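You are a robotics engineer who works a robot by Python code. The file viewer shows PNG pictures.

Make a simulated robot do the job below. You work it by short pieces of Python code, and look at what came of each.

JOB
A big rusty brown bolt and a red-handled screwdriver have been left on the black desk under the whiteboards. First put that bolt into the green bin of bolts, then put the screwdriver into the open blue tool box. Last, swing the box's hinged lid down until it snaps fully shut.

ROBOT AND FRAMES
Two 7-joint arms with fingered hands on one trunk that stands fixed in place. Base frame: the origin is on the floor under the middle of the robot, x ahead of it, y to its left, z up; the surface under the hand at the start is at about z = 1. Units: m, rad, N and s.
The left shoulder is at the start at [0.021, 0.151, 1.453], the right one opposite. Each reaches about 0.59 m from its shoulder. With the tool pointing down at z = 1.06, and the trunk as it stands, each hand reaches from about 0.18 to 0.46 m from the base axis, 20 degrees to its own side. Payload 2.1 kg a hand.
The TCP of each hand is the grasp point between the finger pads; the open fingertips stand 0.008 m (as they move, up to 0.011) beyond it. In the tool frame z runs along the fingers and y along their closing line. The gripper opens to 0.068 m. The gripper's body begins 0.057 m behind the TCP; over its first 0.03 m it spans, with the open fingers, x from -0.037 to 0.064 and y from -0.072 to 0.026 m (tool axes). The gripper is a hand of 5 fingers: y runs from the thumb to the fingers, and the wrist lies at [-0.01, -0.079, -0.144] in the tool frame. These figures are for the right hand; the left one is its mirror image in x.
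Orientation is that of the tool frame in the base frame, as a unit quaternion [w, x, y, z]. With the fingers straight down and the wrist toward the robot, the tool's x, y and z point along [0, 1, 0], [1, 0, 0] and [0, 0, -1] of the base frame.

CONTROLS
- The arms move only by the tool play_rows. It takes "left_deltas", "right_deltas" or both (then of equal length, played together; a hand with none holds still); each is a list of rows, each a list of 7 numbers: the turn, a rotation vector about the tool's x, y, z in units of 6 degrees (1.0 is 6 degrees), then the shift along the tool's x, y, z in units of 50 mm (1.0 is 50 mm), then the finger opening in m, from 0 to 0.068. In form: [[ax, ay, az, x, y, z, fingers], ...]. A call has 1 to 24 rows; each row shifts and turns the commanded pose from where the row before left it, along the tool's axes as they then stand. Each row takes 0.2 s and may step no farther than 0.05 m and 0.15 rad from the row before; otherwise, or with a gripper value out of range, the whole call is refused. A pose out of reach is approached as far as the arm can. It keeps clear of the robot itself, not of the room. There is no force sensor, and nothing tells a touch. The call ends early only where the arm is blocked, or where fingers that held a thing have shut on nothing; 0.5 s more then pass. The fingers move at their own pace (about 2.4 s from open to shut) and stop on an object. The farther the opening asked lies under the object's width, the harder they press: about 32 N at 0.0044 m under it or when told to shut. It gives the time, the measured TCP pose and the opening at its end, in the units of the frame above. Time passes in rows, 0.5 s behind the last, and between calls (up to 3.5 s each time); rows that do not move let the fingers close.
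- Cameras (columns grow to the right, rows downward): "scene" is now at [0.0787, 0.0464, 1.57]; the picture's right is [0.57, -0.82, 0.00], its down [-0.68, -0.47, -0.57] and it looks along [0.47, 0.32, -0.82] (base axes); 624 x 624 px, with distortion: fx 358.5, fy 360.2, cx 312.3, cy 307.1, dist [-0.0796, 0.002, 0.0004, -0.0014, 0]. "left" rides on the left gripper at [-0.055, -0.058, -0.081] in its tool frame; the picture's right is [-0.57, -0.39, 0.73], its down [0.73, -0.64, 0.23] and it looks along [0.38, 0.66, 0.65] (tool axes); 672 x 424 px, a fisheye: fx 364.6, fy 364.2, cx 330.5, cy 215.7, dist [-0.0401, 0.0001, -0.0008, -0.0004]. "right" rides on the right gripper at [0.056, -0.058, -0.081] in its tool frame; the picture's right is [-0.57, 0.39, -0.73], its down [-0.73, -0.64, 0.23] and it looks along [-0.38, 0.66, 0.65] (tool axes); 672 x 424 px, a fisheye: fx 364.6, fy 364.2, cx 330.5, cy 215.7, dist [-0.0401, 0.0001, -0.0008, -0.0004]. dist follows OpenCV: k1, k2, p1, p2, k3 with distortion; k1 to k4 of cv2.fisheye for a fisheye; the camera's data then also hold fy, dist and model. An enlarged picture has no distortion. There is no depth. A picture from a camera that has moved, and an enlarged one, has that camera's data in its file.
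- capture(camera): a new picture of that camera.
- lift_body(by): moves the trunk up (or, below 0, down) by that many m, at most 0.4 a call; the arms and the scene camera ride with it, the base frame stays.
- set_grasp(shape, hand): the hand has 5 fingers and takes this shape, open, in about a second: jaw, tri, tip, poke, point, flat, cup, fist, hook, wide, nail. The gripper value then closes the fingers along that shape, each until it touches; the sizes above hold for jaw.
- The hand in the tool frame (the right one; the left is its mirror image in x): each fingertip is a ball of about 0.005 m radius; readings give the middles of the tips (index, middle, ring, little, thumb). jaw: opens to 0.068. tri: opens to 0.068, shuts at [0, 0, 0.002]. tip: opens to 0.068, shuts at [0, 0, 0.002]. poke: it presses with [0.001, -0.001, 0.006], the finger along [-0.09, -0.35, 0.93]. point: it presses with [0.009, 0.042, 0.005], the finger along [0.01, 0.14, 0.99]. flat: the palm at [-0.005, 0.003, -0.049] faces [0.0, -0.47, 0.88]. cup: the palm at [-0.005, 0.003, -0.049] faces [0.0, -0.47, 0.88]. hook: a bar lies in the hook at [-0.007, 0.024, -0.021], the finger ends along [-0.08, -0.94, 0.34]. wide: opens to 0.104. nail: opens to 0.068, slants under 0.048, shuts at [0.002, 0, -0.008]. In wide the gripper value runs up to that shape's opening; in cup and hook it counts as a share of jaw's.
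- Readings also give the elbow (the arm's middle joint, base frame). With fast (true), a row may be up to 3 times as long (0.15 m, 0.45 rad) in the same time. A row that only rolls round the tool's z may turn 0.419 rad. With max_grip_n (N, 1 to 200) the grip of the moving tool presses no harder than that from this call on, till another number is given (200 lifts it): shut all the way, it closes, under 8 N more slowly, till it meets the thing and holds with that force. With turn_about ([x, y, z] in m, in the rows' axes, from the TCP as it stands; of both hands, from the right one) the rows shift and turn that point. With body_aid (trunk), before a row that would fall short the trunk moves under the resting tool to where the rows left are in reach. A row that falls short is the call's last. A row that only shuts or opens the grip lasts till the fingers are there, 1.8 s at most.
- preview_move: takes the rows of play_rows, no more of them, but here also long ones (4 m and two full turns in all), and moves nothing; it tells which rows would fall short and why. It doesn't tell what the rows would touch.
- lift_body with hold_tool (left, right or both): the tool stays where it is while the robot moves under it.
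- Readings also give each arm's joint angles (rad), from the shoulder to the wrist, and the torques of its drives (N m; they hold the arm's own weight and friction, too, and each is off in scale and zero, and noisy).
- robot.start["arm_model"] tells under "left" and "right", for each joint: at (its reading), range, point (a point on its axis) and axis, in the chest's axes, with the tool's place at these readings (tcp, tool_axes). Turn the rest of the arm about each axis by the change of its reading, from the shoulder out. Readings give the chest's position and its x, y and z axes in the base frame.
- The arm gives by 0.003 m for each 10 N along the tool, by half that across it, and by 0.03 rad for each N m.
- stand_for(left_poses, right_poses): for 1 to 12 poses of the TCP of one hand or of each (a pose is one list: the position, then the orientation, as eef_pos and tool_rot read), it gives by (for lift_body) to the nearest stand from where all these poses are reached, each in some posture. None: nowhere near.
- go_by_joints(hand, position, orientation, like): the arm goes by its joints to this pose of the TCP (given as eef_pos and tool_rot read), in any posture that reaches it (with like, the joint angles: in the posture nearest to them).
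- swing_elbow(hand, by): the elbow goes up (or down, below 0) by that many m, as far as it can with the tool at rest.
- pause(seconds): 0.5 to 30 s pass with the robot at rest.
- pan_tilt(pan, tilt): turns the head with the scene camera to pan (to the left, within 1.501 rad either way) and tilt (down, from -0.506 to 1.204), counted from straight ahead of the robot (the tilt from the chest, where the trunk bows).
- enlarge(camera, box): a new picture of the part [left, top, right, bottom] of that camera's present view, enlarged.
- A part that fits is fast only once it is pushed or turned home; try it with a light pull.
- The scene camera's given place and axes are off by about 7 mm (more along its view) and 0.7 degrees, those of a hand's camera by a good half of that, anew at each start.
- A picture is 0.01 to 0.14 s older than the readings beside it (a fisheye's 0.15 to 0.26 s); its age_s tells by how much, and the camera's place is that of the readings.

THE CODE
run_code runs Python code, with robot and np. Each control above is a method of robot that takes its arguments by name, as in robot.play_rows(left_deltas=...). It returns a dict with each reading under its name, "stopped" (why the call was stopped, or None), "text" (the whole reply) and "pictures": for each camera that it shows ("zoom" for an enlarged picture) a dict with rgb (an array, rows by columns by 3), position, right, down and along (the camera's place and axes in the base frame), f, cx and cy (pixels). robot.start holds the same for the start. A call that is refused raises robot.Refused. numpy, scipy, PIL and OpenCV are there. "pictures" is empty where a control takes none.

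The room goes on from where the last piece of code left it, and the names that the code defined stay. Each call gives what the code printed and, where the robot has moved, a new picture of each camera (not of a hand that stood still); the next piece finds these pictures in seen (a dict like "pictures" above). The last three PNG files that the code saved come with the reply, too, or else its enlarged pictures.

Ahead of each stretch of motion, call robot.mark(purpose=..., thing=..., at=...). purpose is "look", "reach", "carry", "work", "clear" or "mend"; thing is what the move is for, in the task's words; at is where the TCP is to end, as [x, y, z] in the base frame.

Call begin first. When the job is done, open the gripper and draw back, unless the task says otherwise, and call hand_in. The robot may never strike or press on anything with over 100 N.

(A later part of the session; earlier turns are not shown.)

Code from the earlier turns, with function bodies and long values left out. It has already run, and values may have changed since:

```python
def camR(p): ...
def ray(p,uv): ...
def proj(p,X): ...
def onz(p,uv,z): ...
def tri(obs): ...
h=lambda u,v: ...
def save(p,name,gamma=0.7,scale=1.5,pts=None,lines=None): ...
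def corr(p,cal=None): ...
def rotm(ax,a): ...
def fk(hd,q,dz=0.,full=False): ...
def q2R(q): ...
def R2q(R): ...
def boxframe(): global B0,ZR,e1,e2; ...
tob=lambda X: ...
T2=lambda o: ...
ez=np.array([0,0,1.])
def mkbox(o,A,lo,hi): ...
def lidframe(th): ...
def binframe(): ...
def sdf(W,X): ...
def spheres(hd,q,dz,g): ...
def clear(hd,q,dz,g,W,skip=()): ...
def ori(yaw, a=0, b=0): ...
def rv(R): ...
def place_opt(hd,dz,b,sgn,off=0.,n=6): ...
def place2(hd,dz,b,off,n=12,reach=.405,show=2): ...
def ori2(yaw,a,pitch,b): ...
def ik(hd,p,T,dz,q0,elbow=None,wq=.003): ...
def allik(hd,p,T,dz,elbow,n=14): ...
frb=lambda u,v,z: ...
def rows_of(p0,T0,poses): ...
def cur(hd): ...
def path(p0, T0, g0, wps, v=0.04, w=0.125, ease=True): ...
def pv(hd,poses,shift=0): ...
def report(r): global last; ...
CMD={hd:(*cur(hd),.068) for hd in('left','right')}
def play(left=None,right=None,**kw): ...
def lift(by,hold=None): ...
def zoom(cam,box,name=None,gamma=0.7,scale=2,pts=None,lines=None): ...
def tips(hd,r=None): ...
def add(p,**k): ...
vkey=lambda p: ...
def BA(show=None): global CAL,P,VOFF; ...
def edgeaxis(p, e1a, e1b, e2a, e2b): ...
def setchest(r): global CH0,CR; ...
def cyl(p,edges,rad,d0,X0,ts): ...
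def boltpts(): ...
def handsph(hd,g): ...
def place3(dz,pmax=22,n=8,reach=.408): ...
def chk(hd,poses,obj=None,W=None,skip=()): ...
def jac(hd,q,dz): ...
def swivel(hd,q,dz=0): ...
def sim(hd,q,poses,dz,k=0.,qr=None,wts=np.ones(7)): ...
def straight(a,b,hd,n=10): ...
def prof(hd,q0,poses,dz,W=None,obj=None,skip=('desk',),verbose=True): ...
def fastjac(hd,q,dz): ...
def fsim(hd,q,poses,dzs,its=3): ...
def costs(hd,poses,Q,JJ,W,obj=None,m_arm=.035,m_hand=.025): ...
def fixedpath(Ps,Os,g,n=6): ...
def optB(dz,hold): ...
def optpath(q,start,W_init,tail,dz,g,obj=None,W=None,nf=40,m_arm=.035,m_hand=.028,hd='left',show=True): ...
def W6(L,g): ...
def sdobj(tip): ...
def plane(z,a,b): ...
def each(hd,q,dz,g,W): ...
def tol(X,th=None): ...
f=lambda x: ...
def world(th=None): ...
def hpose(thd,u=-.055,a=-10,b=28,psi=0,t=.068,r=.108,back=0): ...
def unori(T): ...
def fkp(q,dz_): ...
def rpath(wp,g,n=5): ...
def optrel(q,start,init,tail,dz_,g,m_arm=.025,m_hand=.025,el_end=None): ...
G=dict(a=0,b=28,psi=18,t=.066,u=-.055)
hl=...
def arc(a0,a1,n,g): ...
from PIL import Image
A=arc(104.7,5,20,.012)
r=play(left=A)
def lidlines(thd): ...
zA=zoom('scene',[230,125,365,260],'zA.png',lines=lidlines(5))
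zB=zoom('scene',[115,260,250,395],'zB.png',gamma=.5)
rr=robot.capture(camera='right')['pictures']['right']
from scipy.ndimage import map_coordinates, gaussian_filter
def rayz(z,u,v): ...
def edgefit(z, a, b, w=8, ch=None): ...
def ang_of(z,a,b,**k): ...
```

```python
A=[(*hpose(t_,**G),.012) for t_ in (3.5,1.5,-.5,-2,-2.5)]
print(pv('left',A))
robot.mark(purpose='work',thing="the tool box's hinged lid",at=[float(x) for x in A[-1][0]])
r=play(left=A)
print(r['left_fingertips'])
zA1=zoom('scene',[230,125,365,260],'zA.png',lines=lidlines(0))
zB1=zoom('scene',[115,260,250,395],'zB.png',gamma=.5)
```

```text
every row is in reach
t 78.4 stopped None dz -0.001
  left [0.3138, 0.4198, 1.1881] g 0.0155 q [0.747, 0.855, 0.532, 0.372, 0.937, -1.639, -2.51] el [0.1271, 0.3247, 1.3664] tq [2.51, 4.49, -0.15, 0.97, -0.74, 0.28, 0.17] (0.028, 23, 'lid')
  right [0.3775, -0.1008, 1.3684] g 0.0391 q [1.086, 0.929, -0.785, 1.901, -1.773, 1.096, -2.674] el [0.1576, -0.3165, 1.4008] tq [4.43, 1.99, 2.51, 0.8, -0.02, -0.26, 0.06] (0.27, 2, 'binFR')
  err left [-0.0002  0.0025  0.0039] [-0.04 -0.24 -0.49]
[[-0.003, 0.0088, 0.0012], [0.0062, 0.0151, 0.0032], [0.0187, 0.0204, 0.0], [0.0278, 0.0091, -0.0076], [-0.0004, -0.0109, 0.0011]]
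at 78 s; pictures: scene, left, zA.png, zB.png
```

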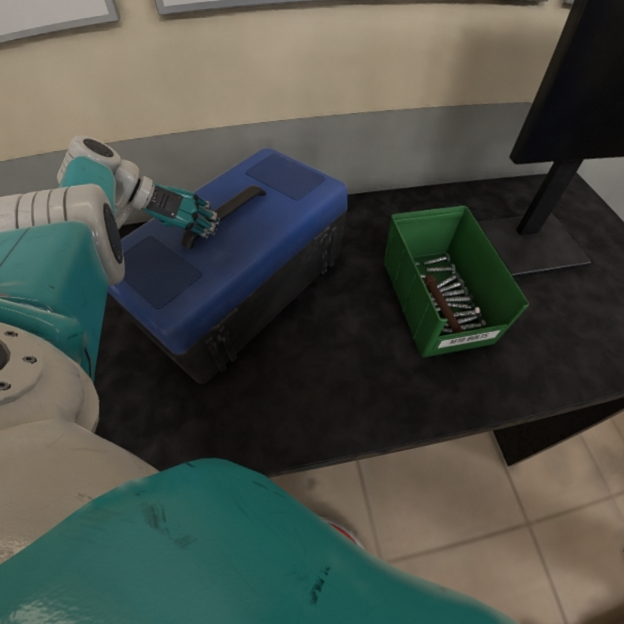

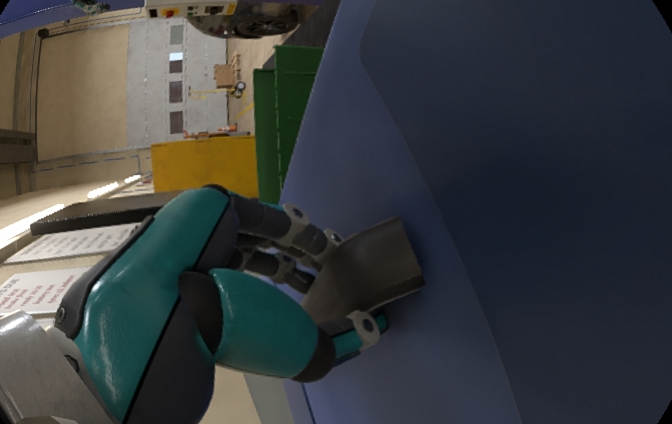

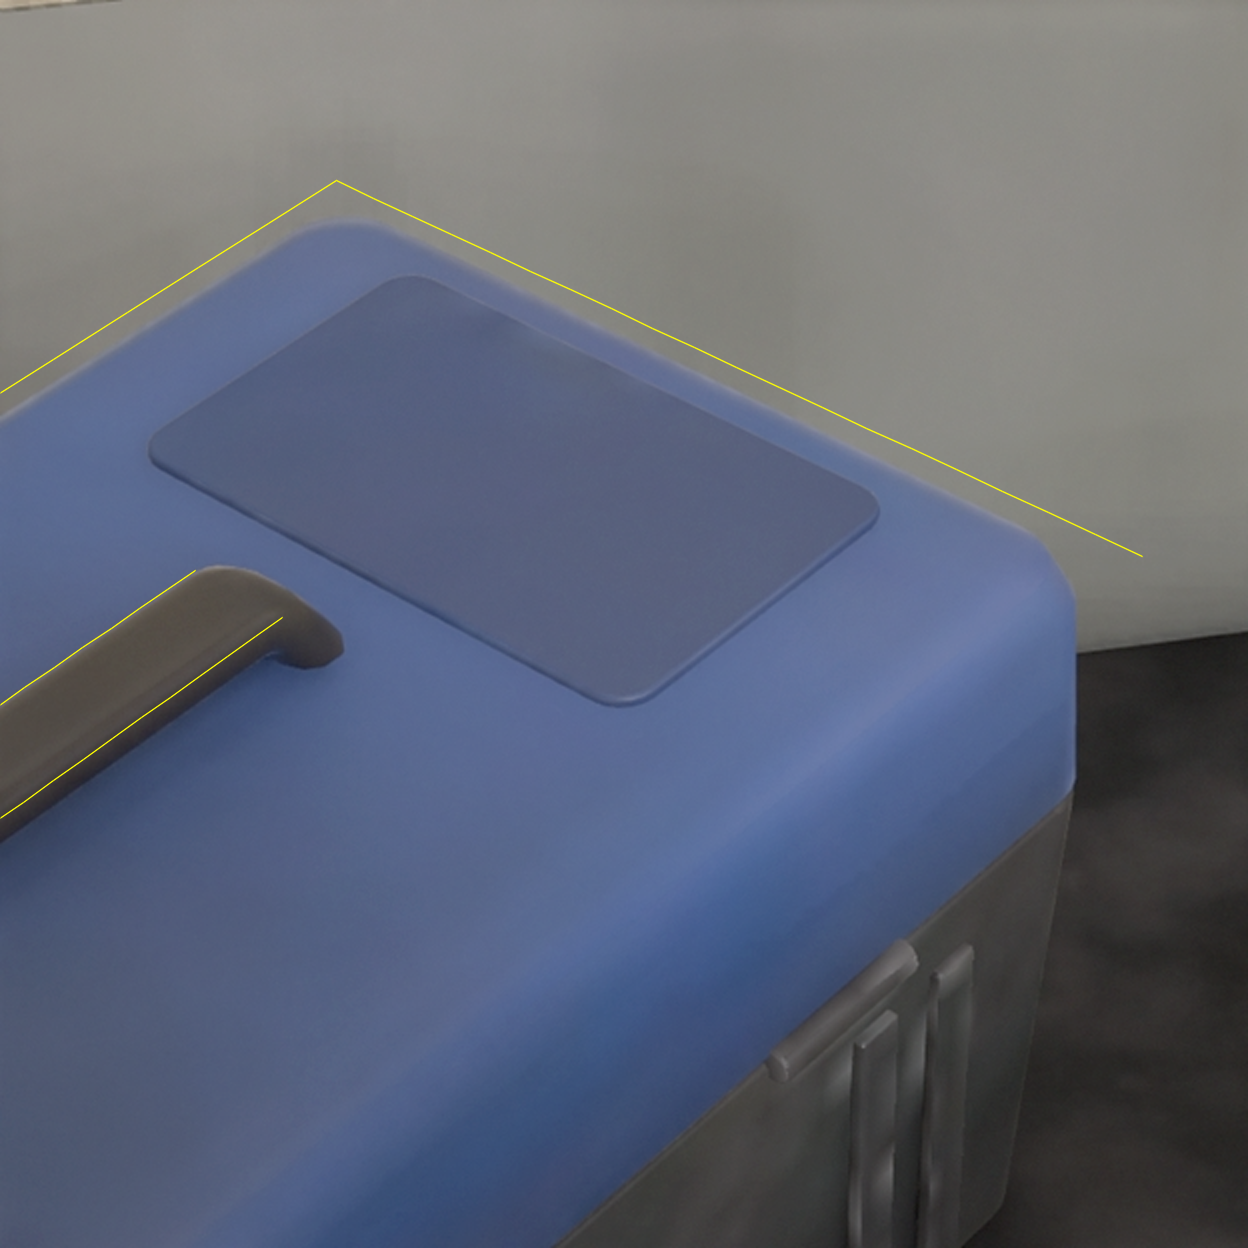

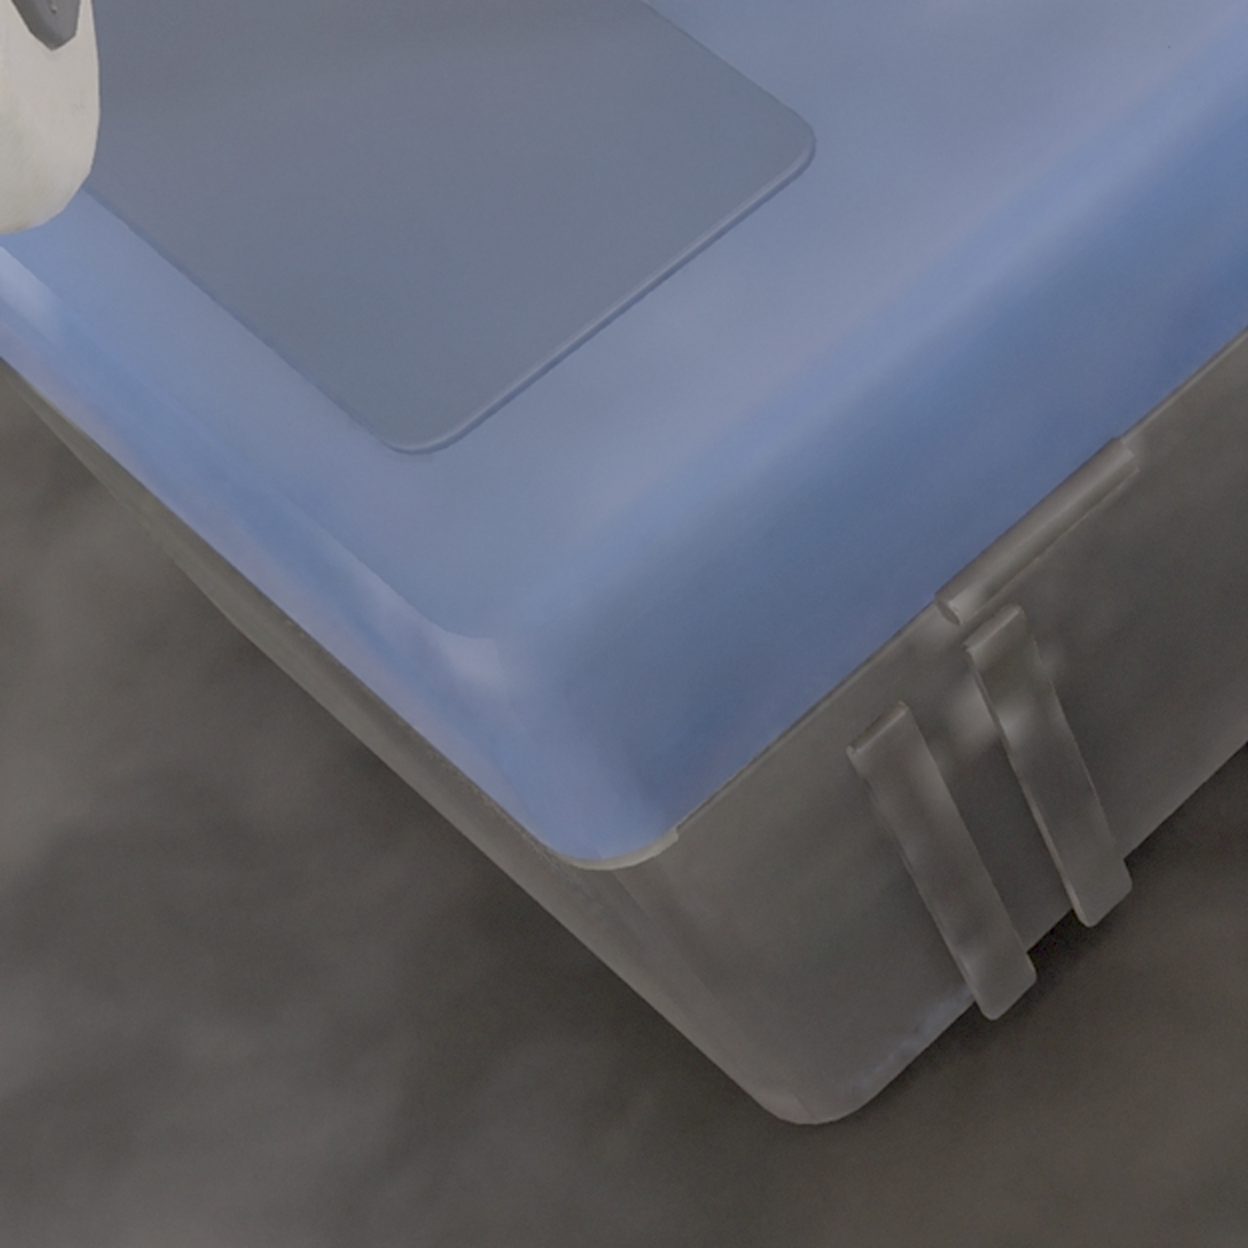

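```python
print(ang_of(zA1,(178,478),(590,698)))
print(ang_of(zA1,(560,338),(855,484)))
print(ang_of(zA1,(430,243),(1000,518),ch=lambda im:im[...,2]-im[...,0]))
print(ang_of(zB1,(100,200),(380,440)))
print(ang_of(zB1,(20,375),(525,830)))
print(ang_of(zB1,(260,650),(760,1102)))
# yaw of the box from edges along u
def yaw_of(z,a,b,**k):
    p,q,s=edgefit(z,a,b,**k);n=np.cross(rayz(z,*p),rayz(z,*q));d=np.cross(n,ez);d*=np.sign(d[0]);return np.degrees(np.arctan2(d[1],d[0])),s,n/np.linalg.norm(n)
bl=lambda im:im[...,2]-im[...,0]
print('yaw model',np.degrees(np.arctan2(e1[1],e1[0])))
print(yaw_of(zA,(10,355),(300,178),ch=bl),yaw_of(zA1,(10,412),(280,240),ch=bl))
print(yaw_of(zA,(700,692),(900,537)),yaw_of(zA1,(660,692),(865,530)))
print(yaw_of(zB,(480,460),(820,195)),yaw_of(zB1,(460,437),(795,178)))
print(yaw_of(zB,(700,835),(935,625),ch=bl),yaw_of(zB1,(690,817),(925,607),ch=bl))
zC=zoom('scene',[85,240,185,340],'zC.png',gamma=.5)
zR=zoom('right',[0,0,170,170],'zR.png',gamma=.5)
```

```text
(np.float64(0.465023883890827), array([177.4281, 479.0711]), array([589.1523, 699.5869]), np.float64(0.052784892695958284))
(np.float64(0.27917801358586203), array([578.9907, 349.9288]), array([855.5985, 482.792 ]), np.float64(0.07055446785246447))
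(np.float64(0.3789658159919298), array([429.2762, 244.5008]), array([1000.4352,  517.0959]), np.float64(0.07633568211565521))
(np.float64(2.478200611510013), array([ 98.3093, 201.9716]), array([378.6584, 441.5649]), np.float64(0.12005563056175095))
(np.float64(2.7757251488532875), array([ 20.4827, 374.4641]), array([526.0348, 828.8512]), np.float64(0.06420225363160018))
(np.float64(3.2318444703924936), array([260.602 , 649.3346]), array([ 758.9463, 1103.1647]), np.float64(0.060386636333507465))
yaw model -4.51270535369179
(np.float64(-5.203229104602084), np.float64(0.3169122196895072), array([-0.0549, -0.6028, -0.796 ])) (np.float64(-4.932358340027564), np.float64(0.21487925534904304), array([-0.053 , -0.6136, -0.7878]))
(np.float64(-4.775722236776045), np.float64(0.049304832807656414), array([-0.0637, -0.763 , -0.6432])) (np.float64(-4.692202239635005), np.float64(0.04204191332475026), array([-0.0621, -0.7567, -0.6508]))
(np.float64(-4.831681646794593), np.float64(0.06271960019869711), array([-0.0645, -0.7626, -0.6437])) (np.float64(-4.791382537801319), np.float64(0.07912321418872008), array([-0.0634, -0.7559, -0.6516]))
(np.float64(-4.919257786782426), np.float64(0.0515057409933759), array([-0.0719, -0.8351, -0.5453])) (np.float64(-4.890682578574922), np.float64(0.06983250140658165), array([-0.0711, -0.8309, -0.5518]))
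at 78 s; pictures: zC.png, zR.png
```

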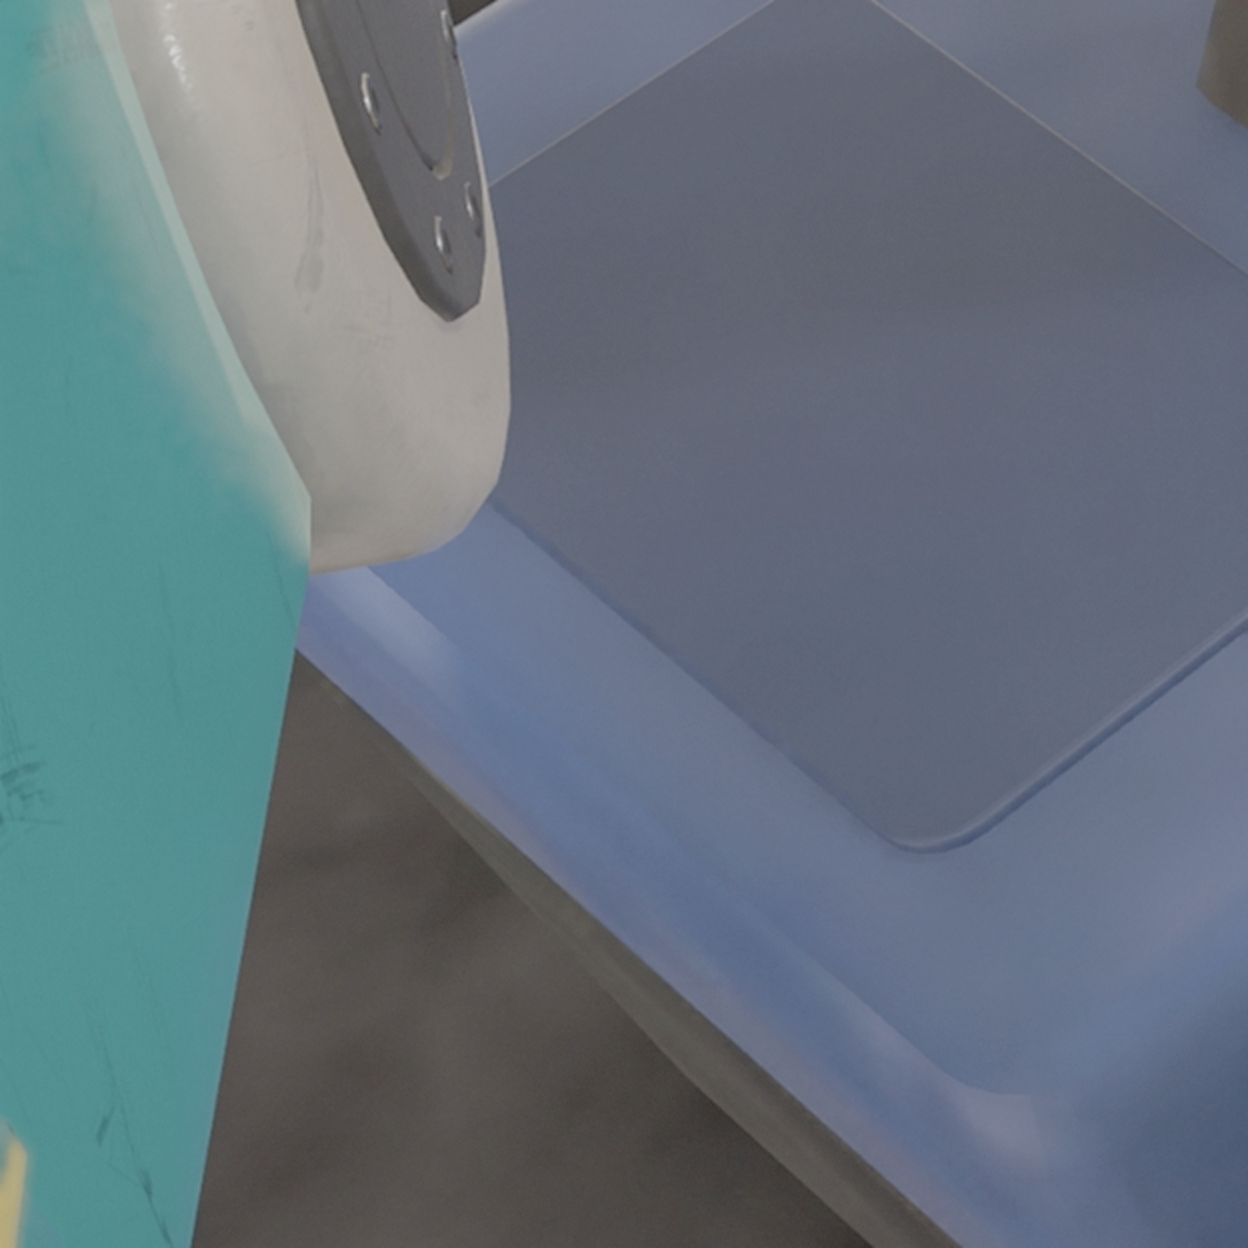

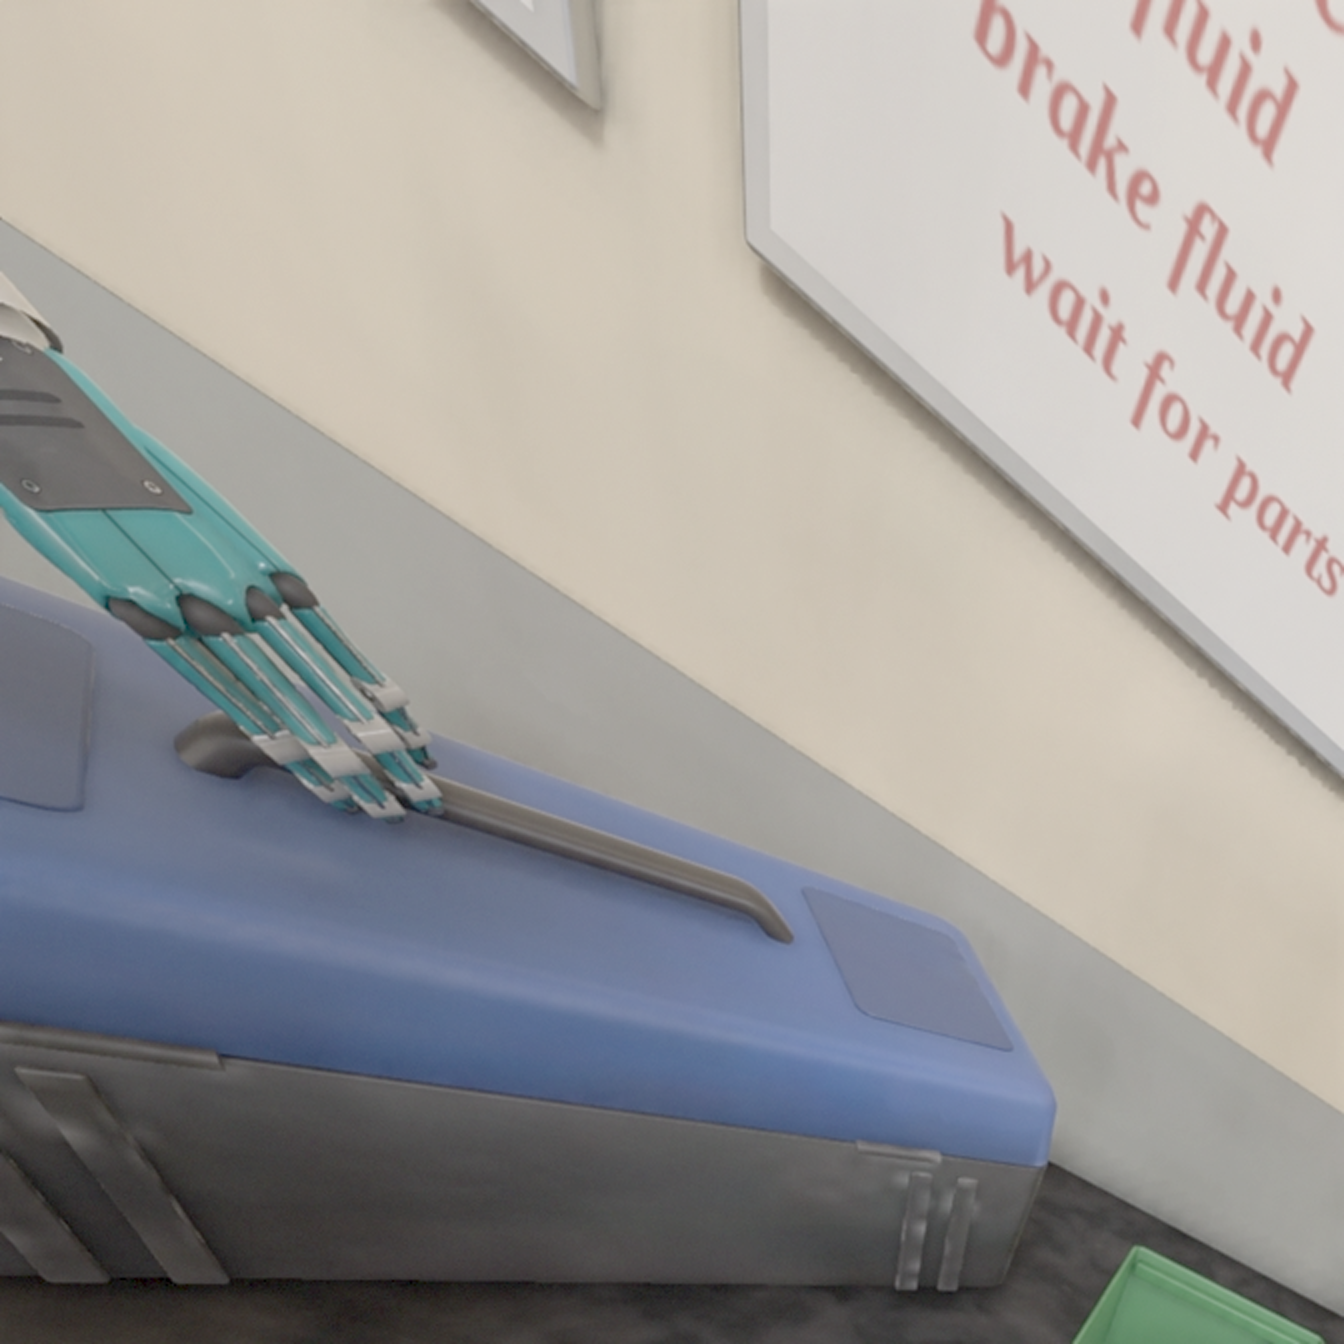

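```python
p0,T0,g0=CMD['left'];PRESS=(p0.copy(),T0.copy(),g0)
A=[(p0+ez*d,T0,g0) for d in (.003,.0055,.007)]
print(pv('left',A))
robot.mark(purpose='work',thing="the tool box's hinged lid (light pull to check the snap)",at=[float(x) for x in A[-1][0]])
r=play(left=A)
print(r['left_fingertips'])
zA2=zoom('scene',[230,125,365,260],'zA.png',lines=lidlines(0))
print(ang_of(zA2,(178,478),(590,698)))
print(ang_of(zA2,(560,338),(855,484),w=6))
print(ang_of(zA2,(430,243),(1000,518),ch=bl,w=14))
```

```text
every row is in reach
t 79.4 stopped None dz -0.0
  left [0.3128, 0.4208, 1.1906] g 0.0155 q [0.721, 0.845, 0.553, 0.429, 0.932, -1.663, -2.478] el [0.1264, 0.3245, 1.3675] tq [7.12, 6.18, 1.67, 3.72, 1.33, 0.19, 0.15] (0.026, 23, 'lid')
  right [0.3778, -0.0977, 1.3697] g 0.0391 q [1.082, 0.934, -0.784, 1.906, -1.773, 1.094, -2.674] el [0.155, -0.3156, 1.3988] tq [4.37, 1.97, 2.62, 0.63, 0.05, -0.34, -0.02] (0.271, 2, 'binFR')
  err left [-0.0012  0.0035 -0.0006] [ 0.04  0.02 -0.48]
[[-0.0031, 0.01, 0.0018], [0.0063, 0.0157, 0.0032], [0.0179, 0.0197, 0.0007], [0.0278, 0.0091, -0.0076], [-0.0004, -0.0109, 0.0011]]
(np.float64(1.8425553578223222), array([182.4679, 469.6368]), array([589.5765, 698.7886]), np.float64(0.045183040399050536))
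(np.float64(1.6153640837089356), array([587.9694, 344.3802]), array([856.5032, 480.9625]), np.float64(0.06990999678631496))
(np.float64(1.6921954403469628), array([435.3018, 232.0272]), array([1000.268 ,  517.4533]), np.float64(0.09181755619718235))
at 79 s; pictures: scene, zA.png
```

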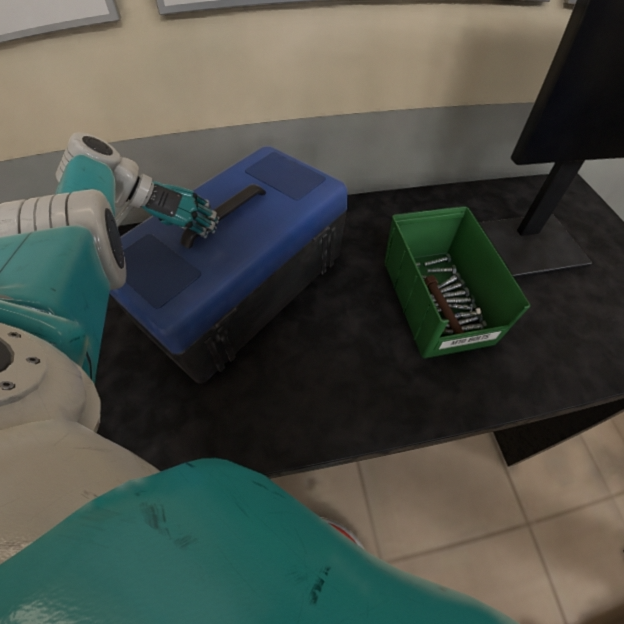

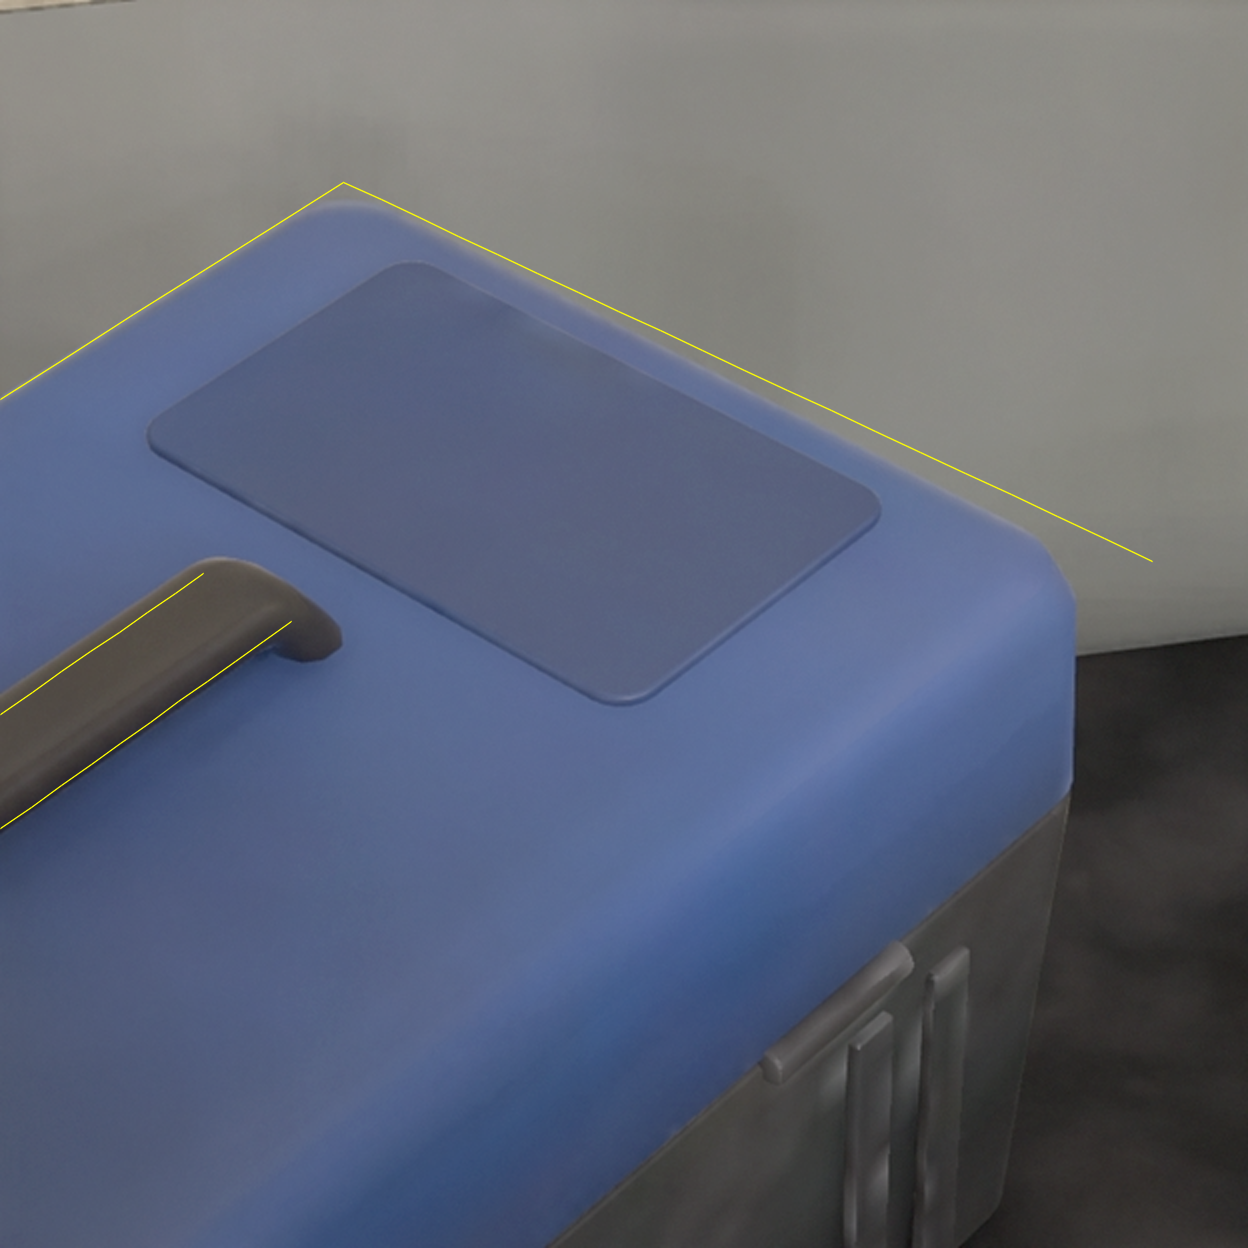

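```python
p0,T0,g0=PRESS
for d in (.003,.006,.009,.012,.015):
    print(d,pv('left',[(p0,T0,g0),(p0-ez*d,T0,g0)]))
T1=hpose(0,**G)[1]
for d in (.003,.006,.009,.012,.015):
    print('T(0)',d,pv('left',[(p0,T1,g0),(p0-ez*d,T1,g0)]))
S=np.array([.0215,.15,1.454])
for th in (-2.5,0,2):
    T_=hpose(th,**G)[1]
    print(th,[round(np.linalg.norm(p0-ez*d+T_@[.01,-.079,-.144]-S),4) for d in (0,.005,.01,.015)],p0+T_@[.01,-.079,-.144])
print([j['range'] for j in robot.start['arm_model']['left']['joints']] if 'joints' in robot.start['arm_model']['left'] else robot.start['arm_model']['left'])
zB2=zoom('scene',[115,260,250,395],'zB.png',gamma=.5)
print(ang_of(zB2,(100,200),(380,440)))
print(ang_of(zB2,(20,375),(525,830)))
print(ang_of(zB2,(260,650),(760,1102)))
```

```text
0.003 every row is in reach
0.006 every row is in reach
0.009 every row is in reach
0.012 every row is in reach
0.015 left hand would fall short: row 2 (row 2: the arm is stretched; short by 0.006 m and 0.0 rad; the last pose is in reach with the trunk moved by -0.05 m; with body_aid the robot looks for a place from which the rows are in reach)
T(0) 0.003 every row is in reach
T(0) 0.006 every row is in reach
T(0) 0.009 every row is in reach
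T(0) 0.012 every row is in reach
T(0) 0.015 every row is in reach
-2.5 [np.float64(0.4242), np.float64(0.4259), np.float64(0.4276), np.float64(0.4294)] [0.2389 0.4861 1.3135]
0 [np.float64(0.4186), np.float64(0.4203), np.float64(0.422), np.float64(0.4238)] [0.2384 0.4804 1.3161]
2 [np.float64(0.4142), np.float64(0.4158), np.float64(0.4176), np.float64(0.4193)] [0.2381 0.4758 1.318 ]
{'at': [0.32219, 1.85406, 0.44715, 1.83905, 1.85528, -1.59785, 0.37961], 'range': [[-1.15192, 2.96706], [-0.40143, 2.56563], [-2.56563, 2.56563], [0.03491, 2.51327], [-2.86234, 2.86234], [-2.00713, 2.00713], [-3.00197, 3.00197]], 'point': [[0.0162, 0.0887, 0.0004], [0.0162, 0.1479, 0.0005], [0.0104, 0.2108, 0.018], [0.0151, 0.3544, 0.0761], [0.0642, 0.353, 0.125], [0.1629, 0.302, 0.2053], [0.1964, 0.3021, 0.1617]], 'axis': [[0.0, -1.0, -0.002], [0.9477, -0.0006, 0.3191], [0.0892, -0.9596, -0.2668], [0.6861, 0.2534, -0.682], [-0.7199, 0.3722, -0.5859], [-0.2937, -0.9281, -0.2287], [-0.6092, -0.0026, 0.793]], 'slides': [False, False, False, False, False, False, False], 'tcp': [0.2434, 0.2926, 0.0622], 'tool_axes': [[-0.0002, 1.0, 0.0032], [1.0, 0.0002, 0.0092], [0.0092, 0.0032, -1.0]]}
(np.float64(4.839115635819818), array([112.1067, 214.6908]), array([371.1171, 440.7621]), np.float64(0.12964887162510746))
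(np.float64(6.772554959706136), array([ 20.9396, 373.9601]), array([521.544 , 833.8334]), np.float64(0.06283117346520363))
(np.float64(6.557746583656021), array([260.5768, 649.3663]), array([ 746.9923, 1099.3474]), np.float64(0.06256588476233056))
at 79 s; pictures: scene, zB.png
```

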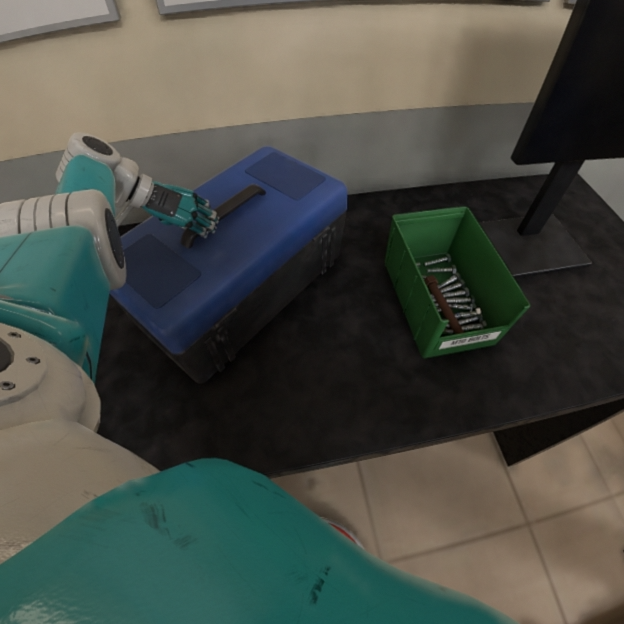

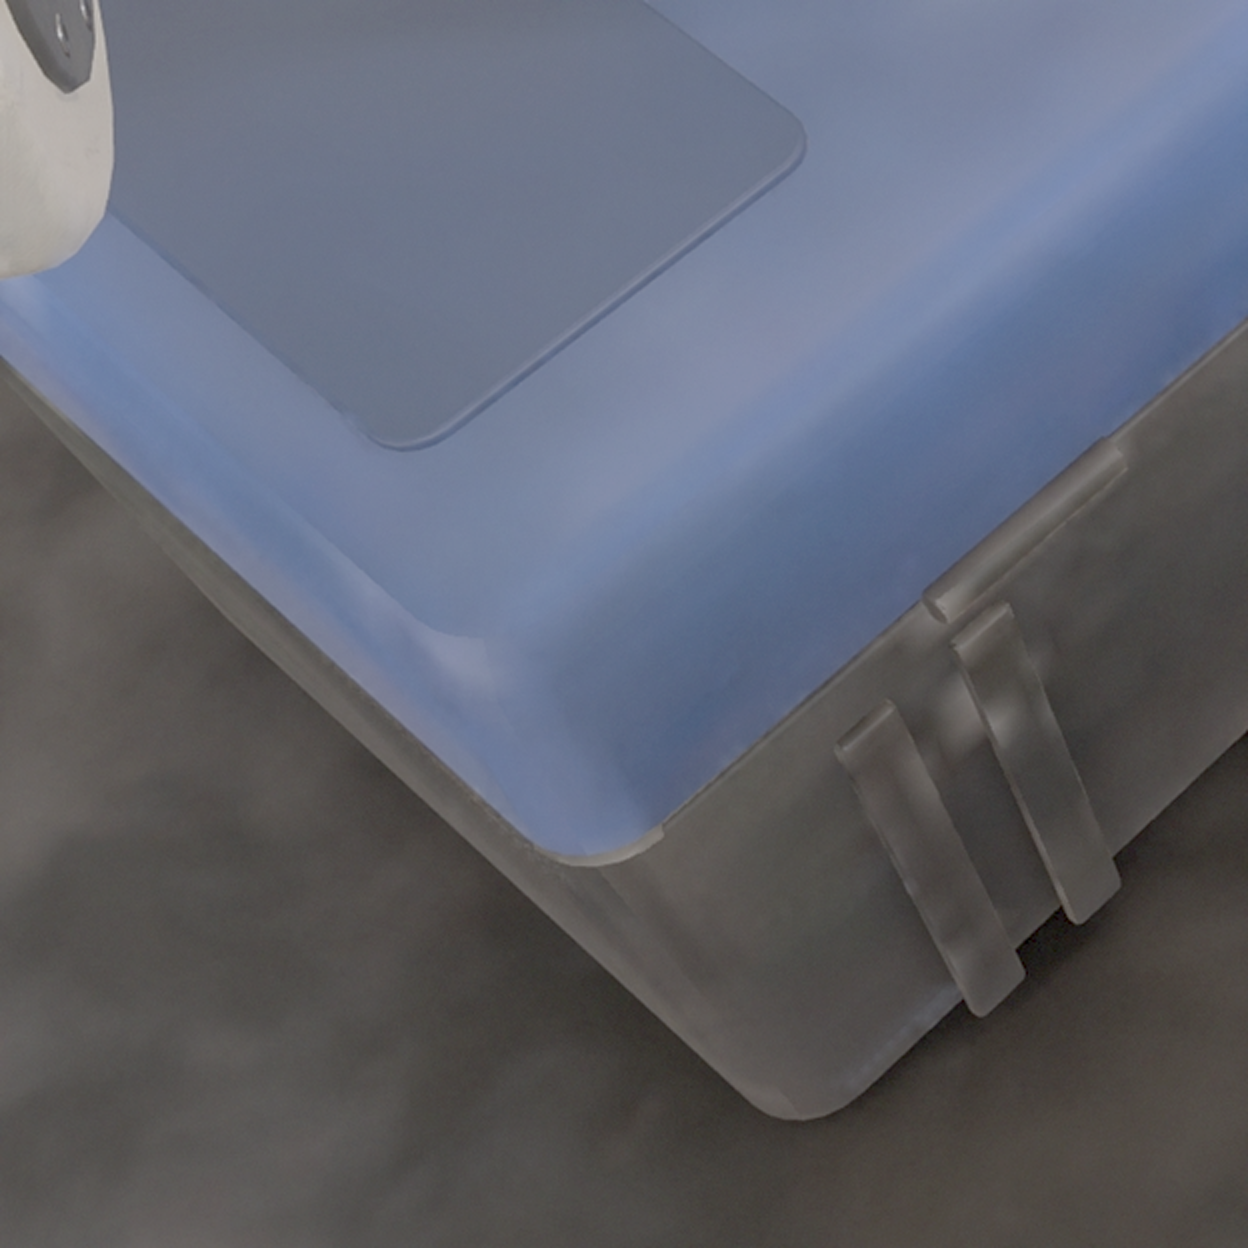

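```python
off=CMD['left'][0]-hpose(1.0,**G)[0];print(off)
hp=lambda th:(hpose(th,**G)[0]+off,hpose(th,**G)[1],.012)
pz,Tz,_=hp(0)
A=[(hp(3.5)[0],hp(2)[1],.012),hp(6),hp(4.5),hp(2),hp(0)]+[(pz-ez*d,Tz,.012) for d in (.004,.008,.0115)]
print(pv('left',A))
robot.mark(purpose='work',thing="the tool box's hinged lid",at=[float(x) for x in pz])
r=play(left=A)
print(r['left_fingertips'])
zA3=zoom('scene',[230,125,365,260],'zA.png',lines=lidlines(0))
zB3=zoom('scene',[115,260,250,395],'zB.png',gamma=.5)
```

```text
[0.0003 0.0039 0.0004]
every row is in reach
t 81.5 stopped None dz -0.001
  left [0.3133, 0.4216, 1.1858] g 0.0169 q [0.693, 0.834, 0.548, 0.457, 0.942, -1.628, -2.485] el [0.1236, 0.3241, 1.3597] tq [-2.09, 0.9, -1.45, -1.67, -2.02, -0.12, 0.14] (0.023, 23, 'lid')
  right [0.3766, -0.1017, 1.3694] g 0.0391 q [1.082, 0.927, -0.785, 1.897, -1.775, 1.094, -2.676] el [0.1561, -0.3152, 1.4018] tq [5.31, 0.98, 2.33, 0.35, 0.01, -0.26, -0.02] (0.269, 2, 'binFR')
  err left [-0.0008  0.0031  0.0079] [-0.24 -0.24 -0.06]
[[-0.0039, 0.0065, -0.0001], [0.0071, 0.0143, 0.0022], [0.0176, 0.0197, -0.0005], [0.0278, 0.0091, -0.0076], [0.002, -0.0136, 0.0015]]
at 81 s; pictures: scene, left, zA.png, zB.png
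```

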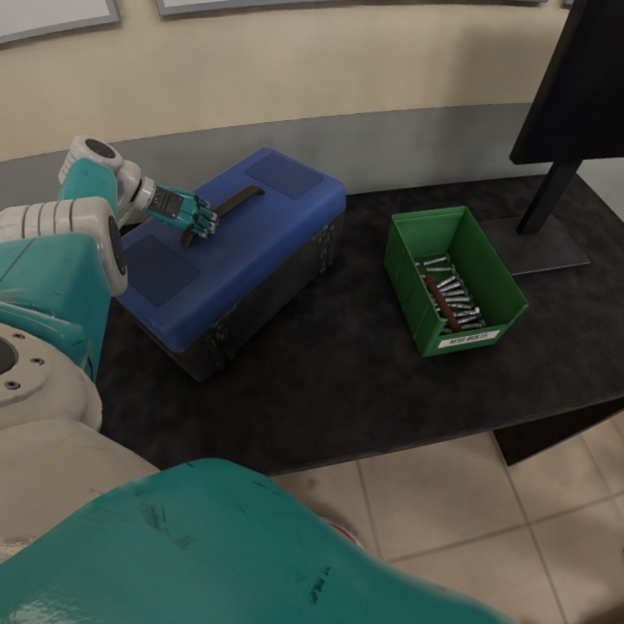

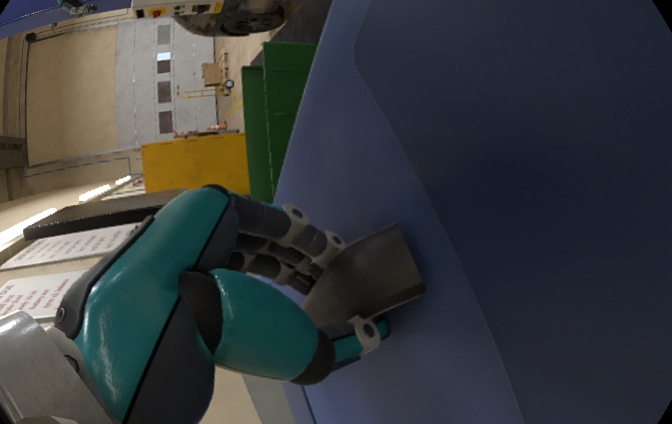

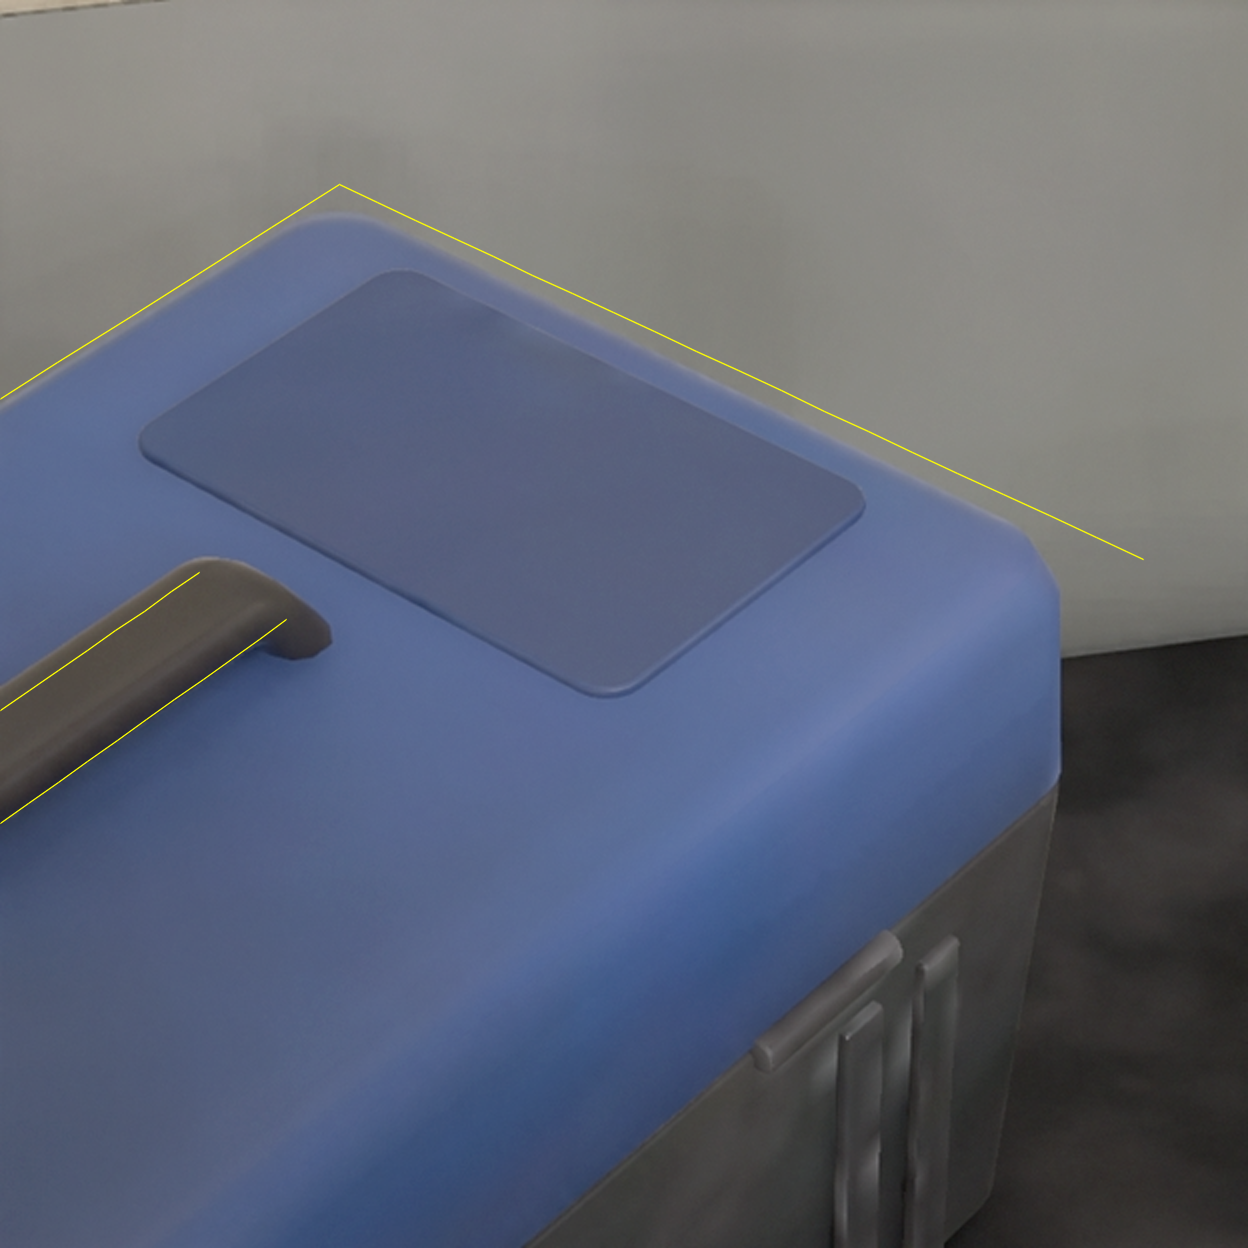

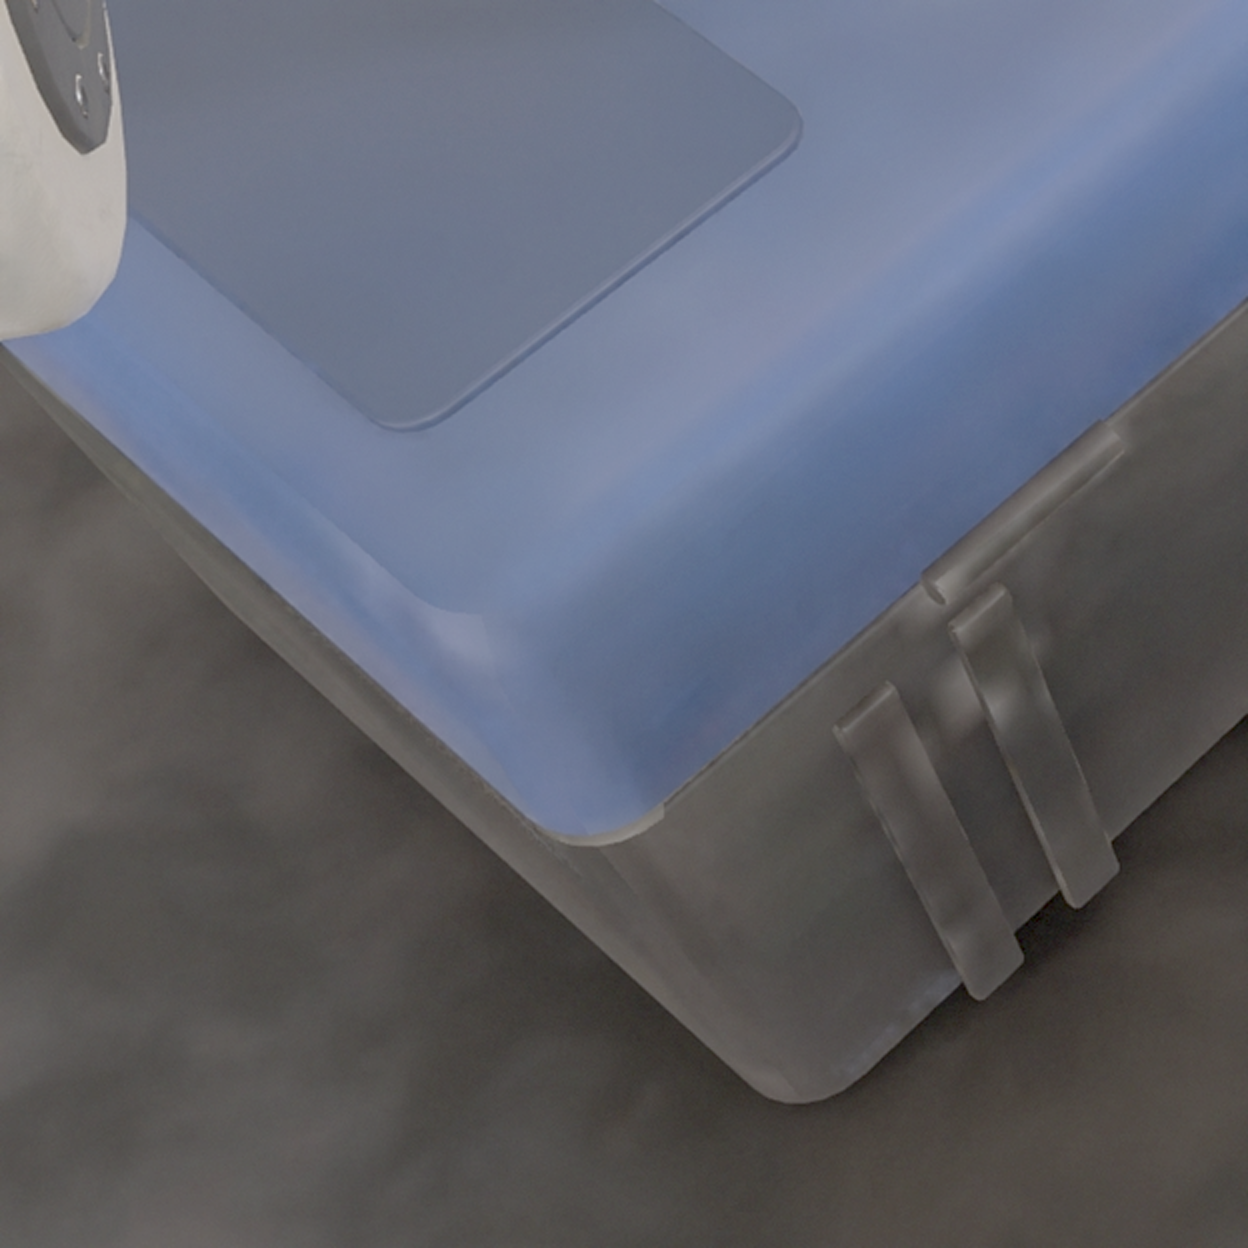

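```python
def meas(zA,zB,dA=(0,0),dB=(0,0)):
    a=lambda p:(p[0]+dA[0],p[1]+dA[1]);b=lambda p:(p[0]+dB[0],p[1]+dB[1])
    f1=ang_of(zA,a((178,478)),a((590,698)),w=5);f2=ang_of(zA,a((560,340)),a((850,481)),w=5);f3=ang_of(zA,a((430,243)),a((1000,518)),ch=bl,w=12)
    n=ang_of(zB,b((40,392)),b((510,815)));bt=ang_of(zB,b((260,650)),b((750,1094)))
    v=[x[0] for x in (f1,f2,f3,n,bt)];print(np.round(v,2),np.round([x[3] for x in (f1,f2,f3,n,bt)],2))
    far=np.mean(v[:3]);dpsi=(v[3]-far)/(7.43-.95);th=far-.95*dpsi;rho=v[4]-8.4*dpsi
    print('dpsi %.2f  lid abs %.2f  base %.2f  lid-base %.2f'%(dpsi,th,rho,th-rho))
meas(zA1,zB1);meas(zA2,zB2,(0,-4));meas(zA3,zB3,(-12,-8),(-12,-20))
print(np.round([tob(x) for x in tips('left')],4))
```

```text
[0.47 0.28 0.38 2.73 3.22] [0.05 0.08 0.08 0.06 0.05]
dpsi 0.36  lid abs 0.03  base 0.16  lid-base -0.13
[1.84 1.6  1.69 6.83 6.54] [0.04 0.08 0.1  0.07 0.06]
dpsi 0.79  lid abs 0.96  base -0.09  lid-base 1.05
[0.62 0.42 0.48 3.89 4.46] [0.05 0.08 0.09 0.07 0.05]
dpsi 0.52  lid abs 0.01  base 0.07  lid-base -0.06
[[-0.0544 -0.1026  1.1841]
 [-0.0417 -0.1066  1.1873]
 [-0.0325 -0.1093  1.1947]
 [-0.0304 -0.0974  1.2057]
 [-0.0549 -0.0816  1.1854]]
at 81 s; pictures: none, as the robot has not moved
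```

```python
A=[(pz+ez*d,Tz,.012) for d in (-.006,-.001,.0015,.0028)]
robot.mark(purpose='work',thing="the tool box's hinged lid (light pull to check the snap)",at=[float(x) for x in A[-1][0]])
r=play(left=A)
print(r['left_fingertips'])
zA4=zoom('scene',[230,125,365,260],'zA.png',lines=lidlines(0))
zB4=zoom('scene',[115,260,250,395],'zB.png',gamma=.5)
meas(zA4,zB4,(-12,-12),(-16,-20))
```

```text
t 82.7 stopped None dz -0.001
  left [0.315, 0.422, 1.1909] g 0.0142 q [0.613, 0.806, 0.585, 0.613, 0.962, -1.681, -2.405] el [0.1197, 0.3186, 1.3517] tq [7.14, 7.14, 1.66, 3.72, 1.01, 0.31, 0.06] (0.018, 23, 'lid')
  right [0.3771, -0.0991, 1.3692] g 0.0391 q [1.082, 0.934, -0.784, 1.906, -1.773, 1.094, -2.672] el [0.1567, -0.3148, 1.404] tq [5.27, 1.14, 2.29, 0.81, -0.09, -0.23, 0.06] (0.27, 2, 'binFR')
  err left [ 0.0009  0.0035 -0.0013] [-0.02  0.26 -0.22]
[[-0.0028, 0.0085, 0.0017], [0.0063, 0.0152, 0.0041], [0.0187, 0.0198, -0.0002], [0.0278, 0.0091, -0.0076], [0.0008, -0.0117, 0.0014]]
[2.21 2.09 2.16 5.88 4.57] [0.14 0.08 0.08 0.09 0.05]
dpsi 0.57  lid abs 1.61  base -0.26  lid-base 1.87
at 83 s; pictures: scene, left, zA.png, zB.png
```

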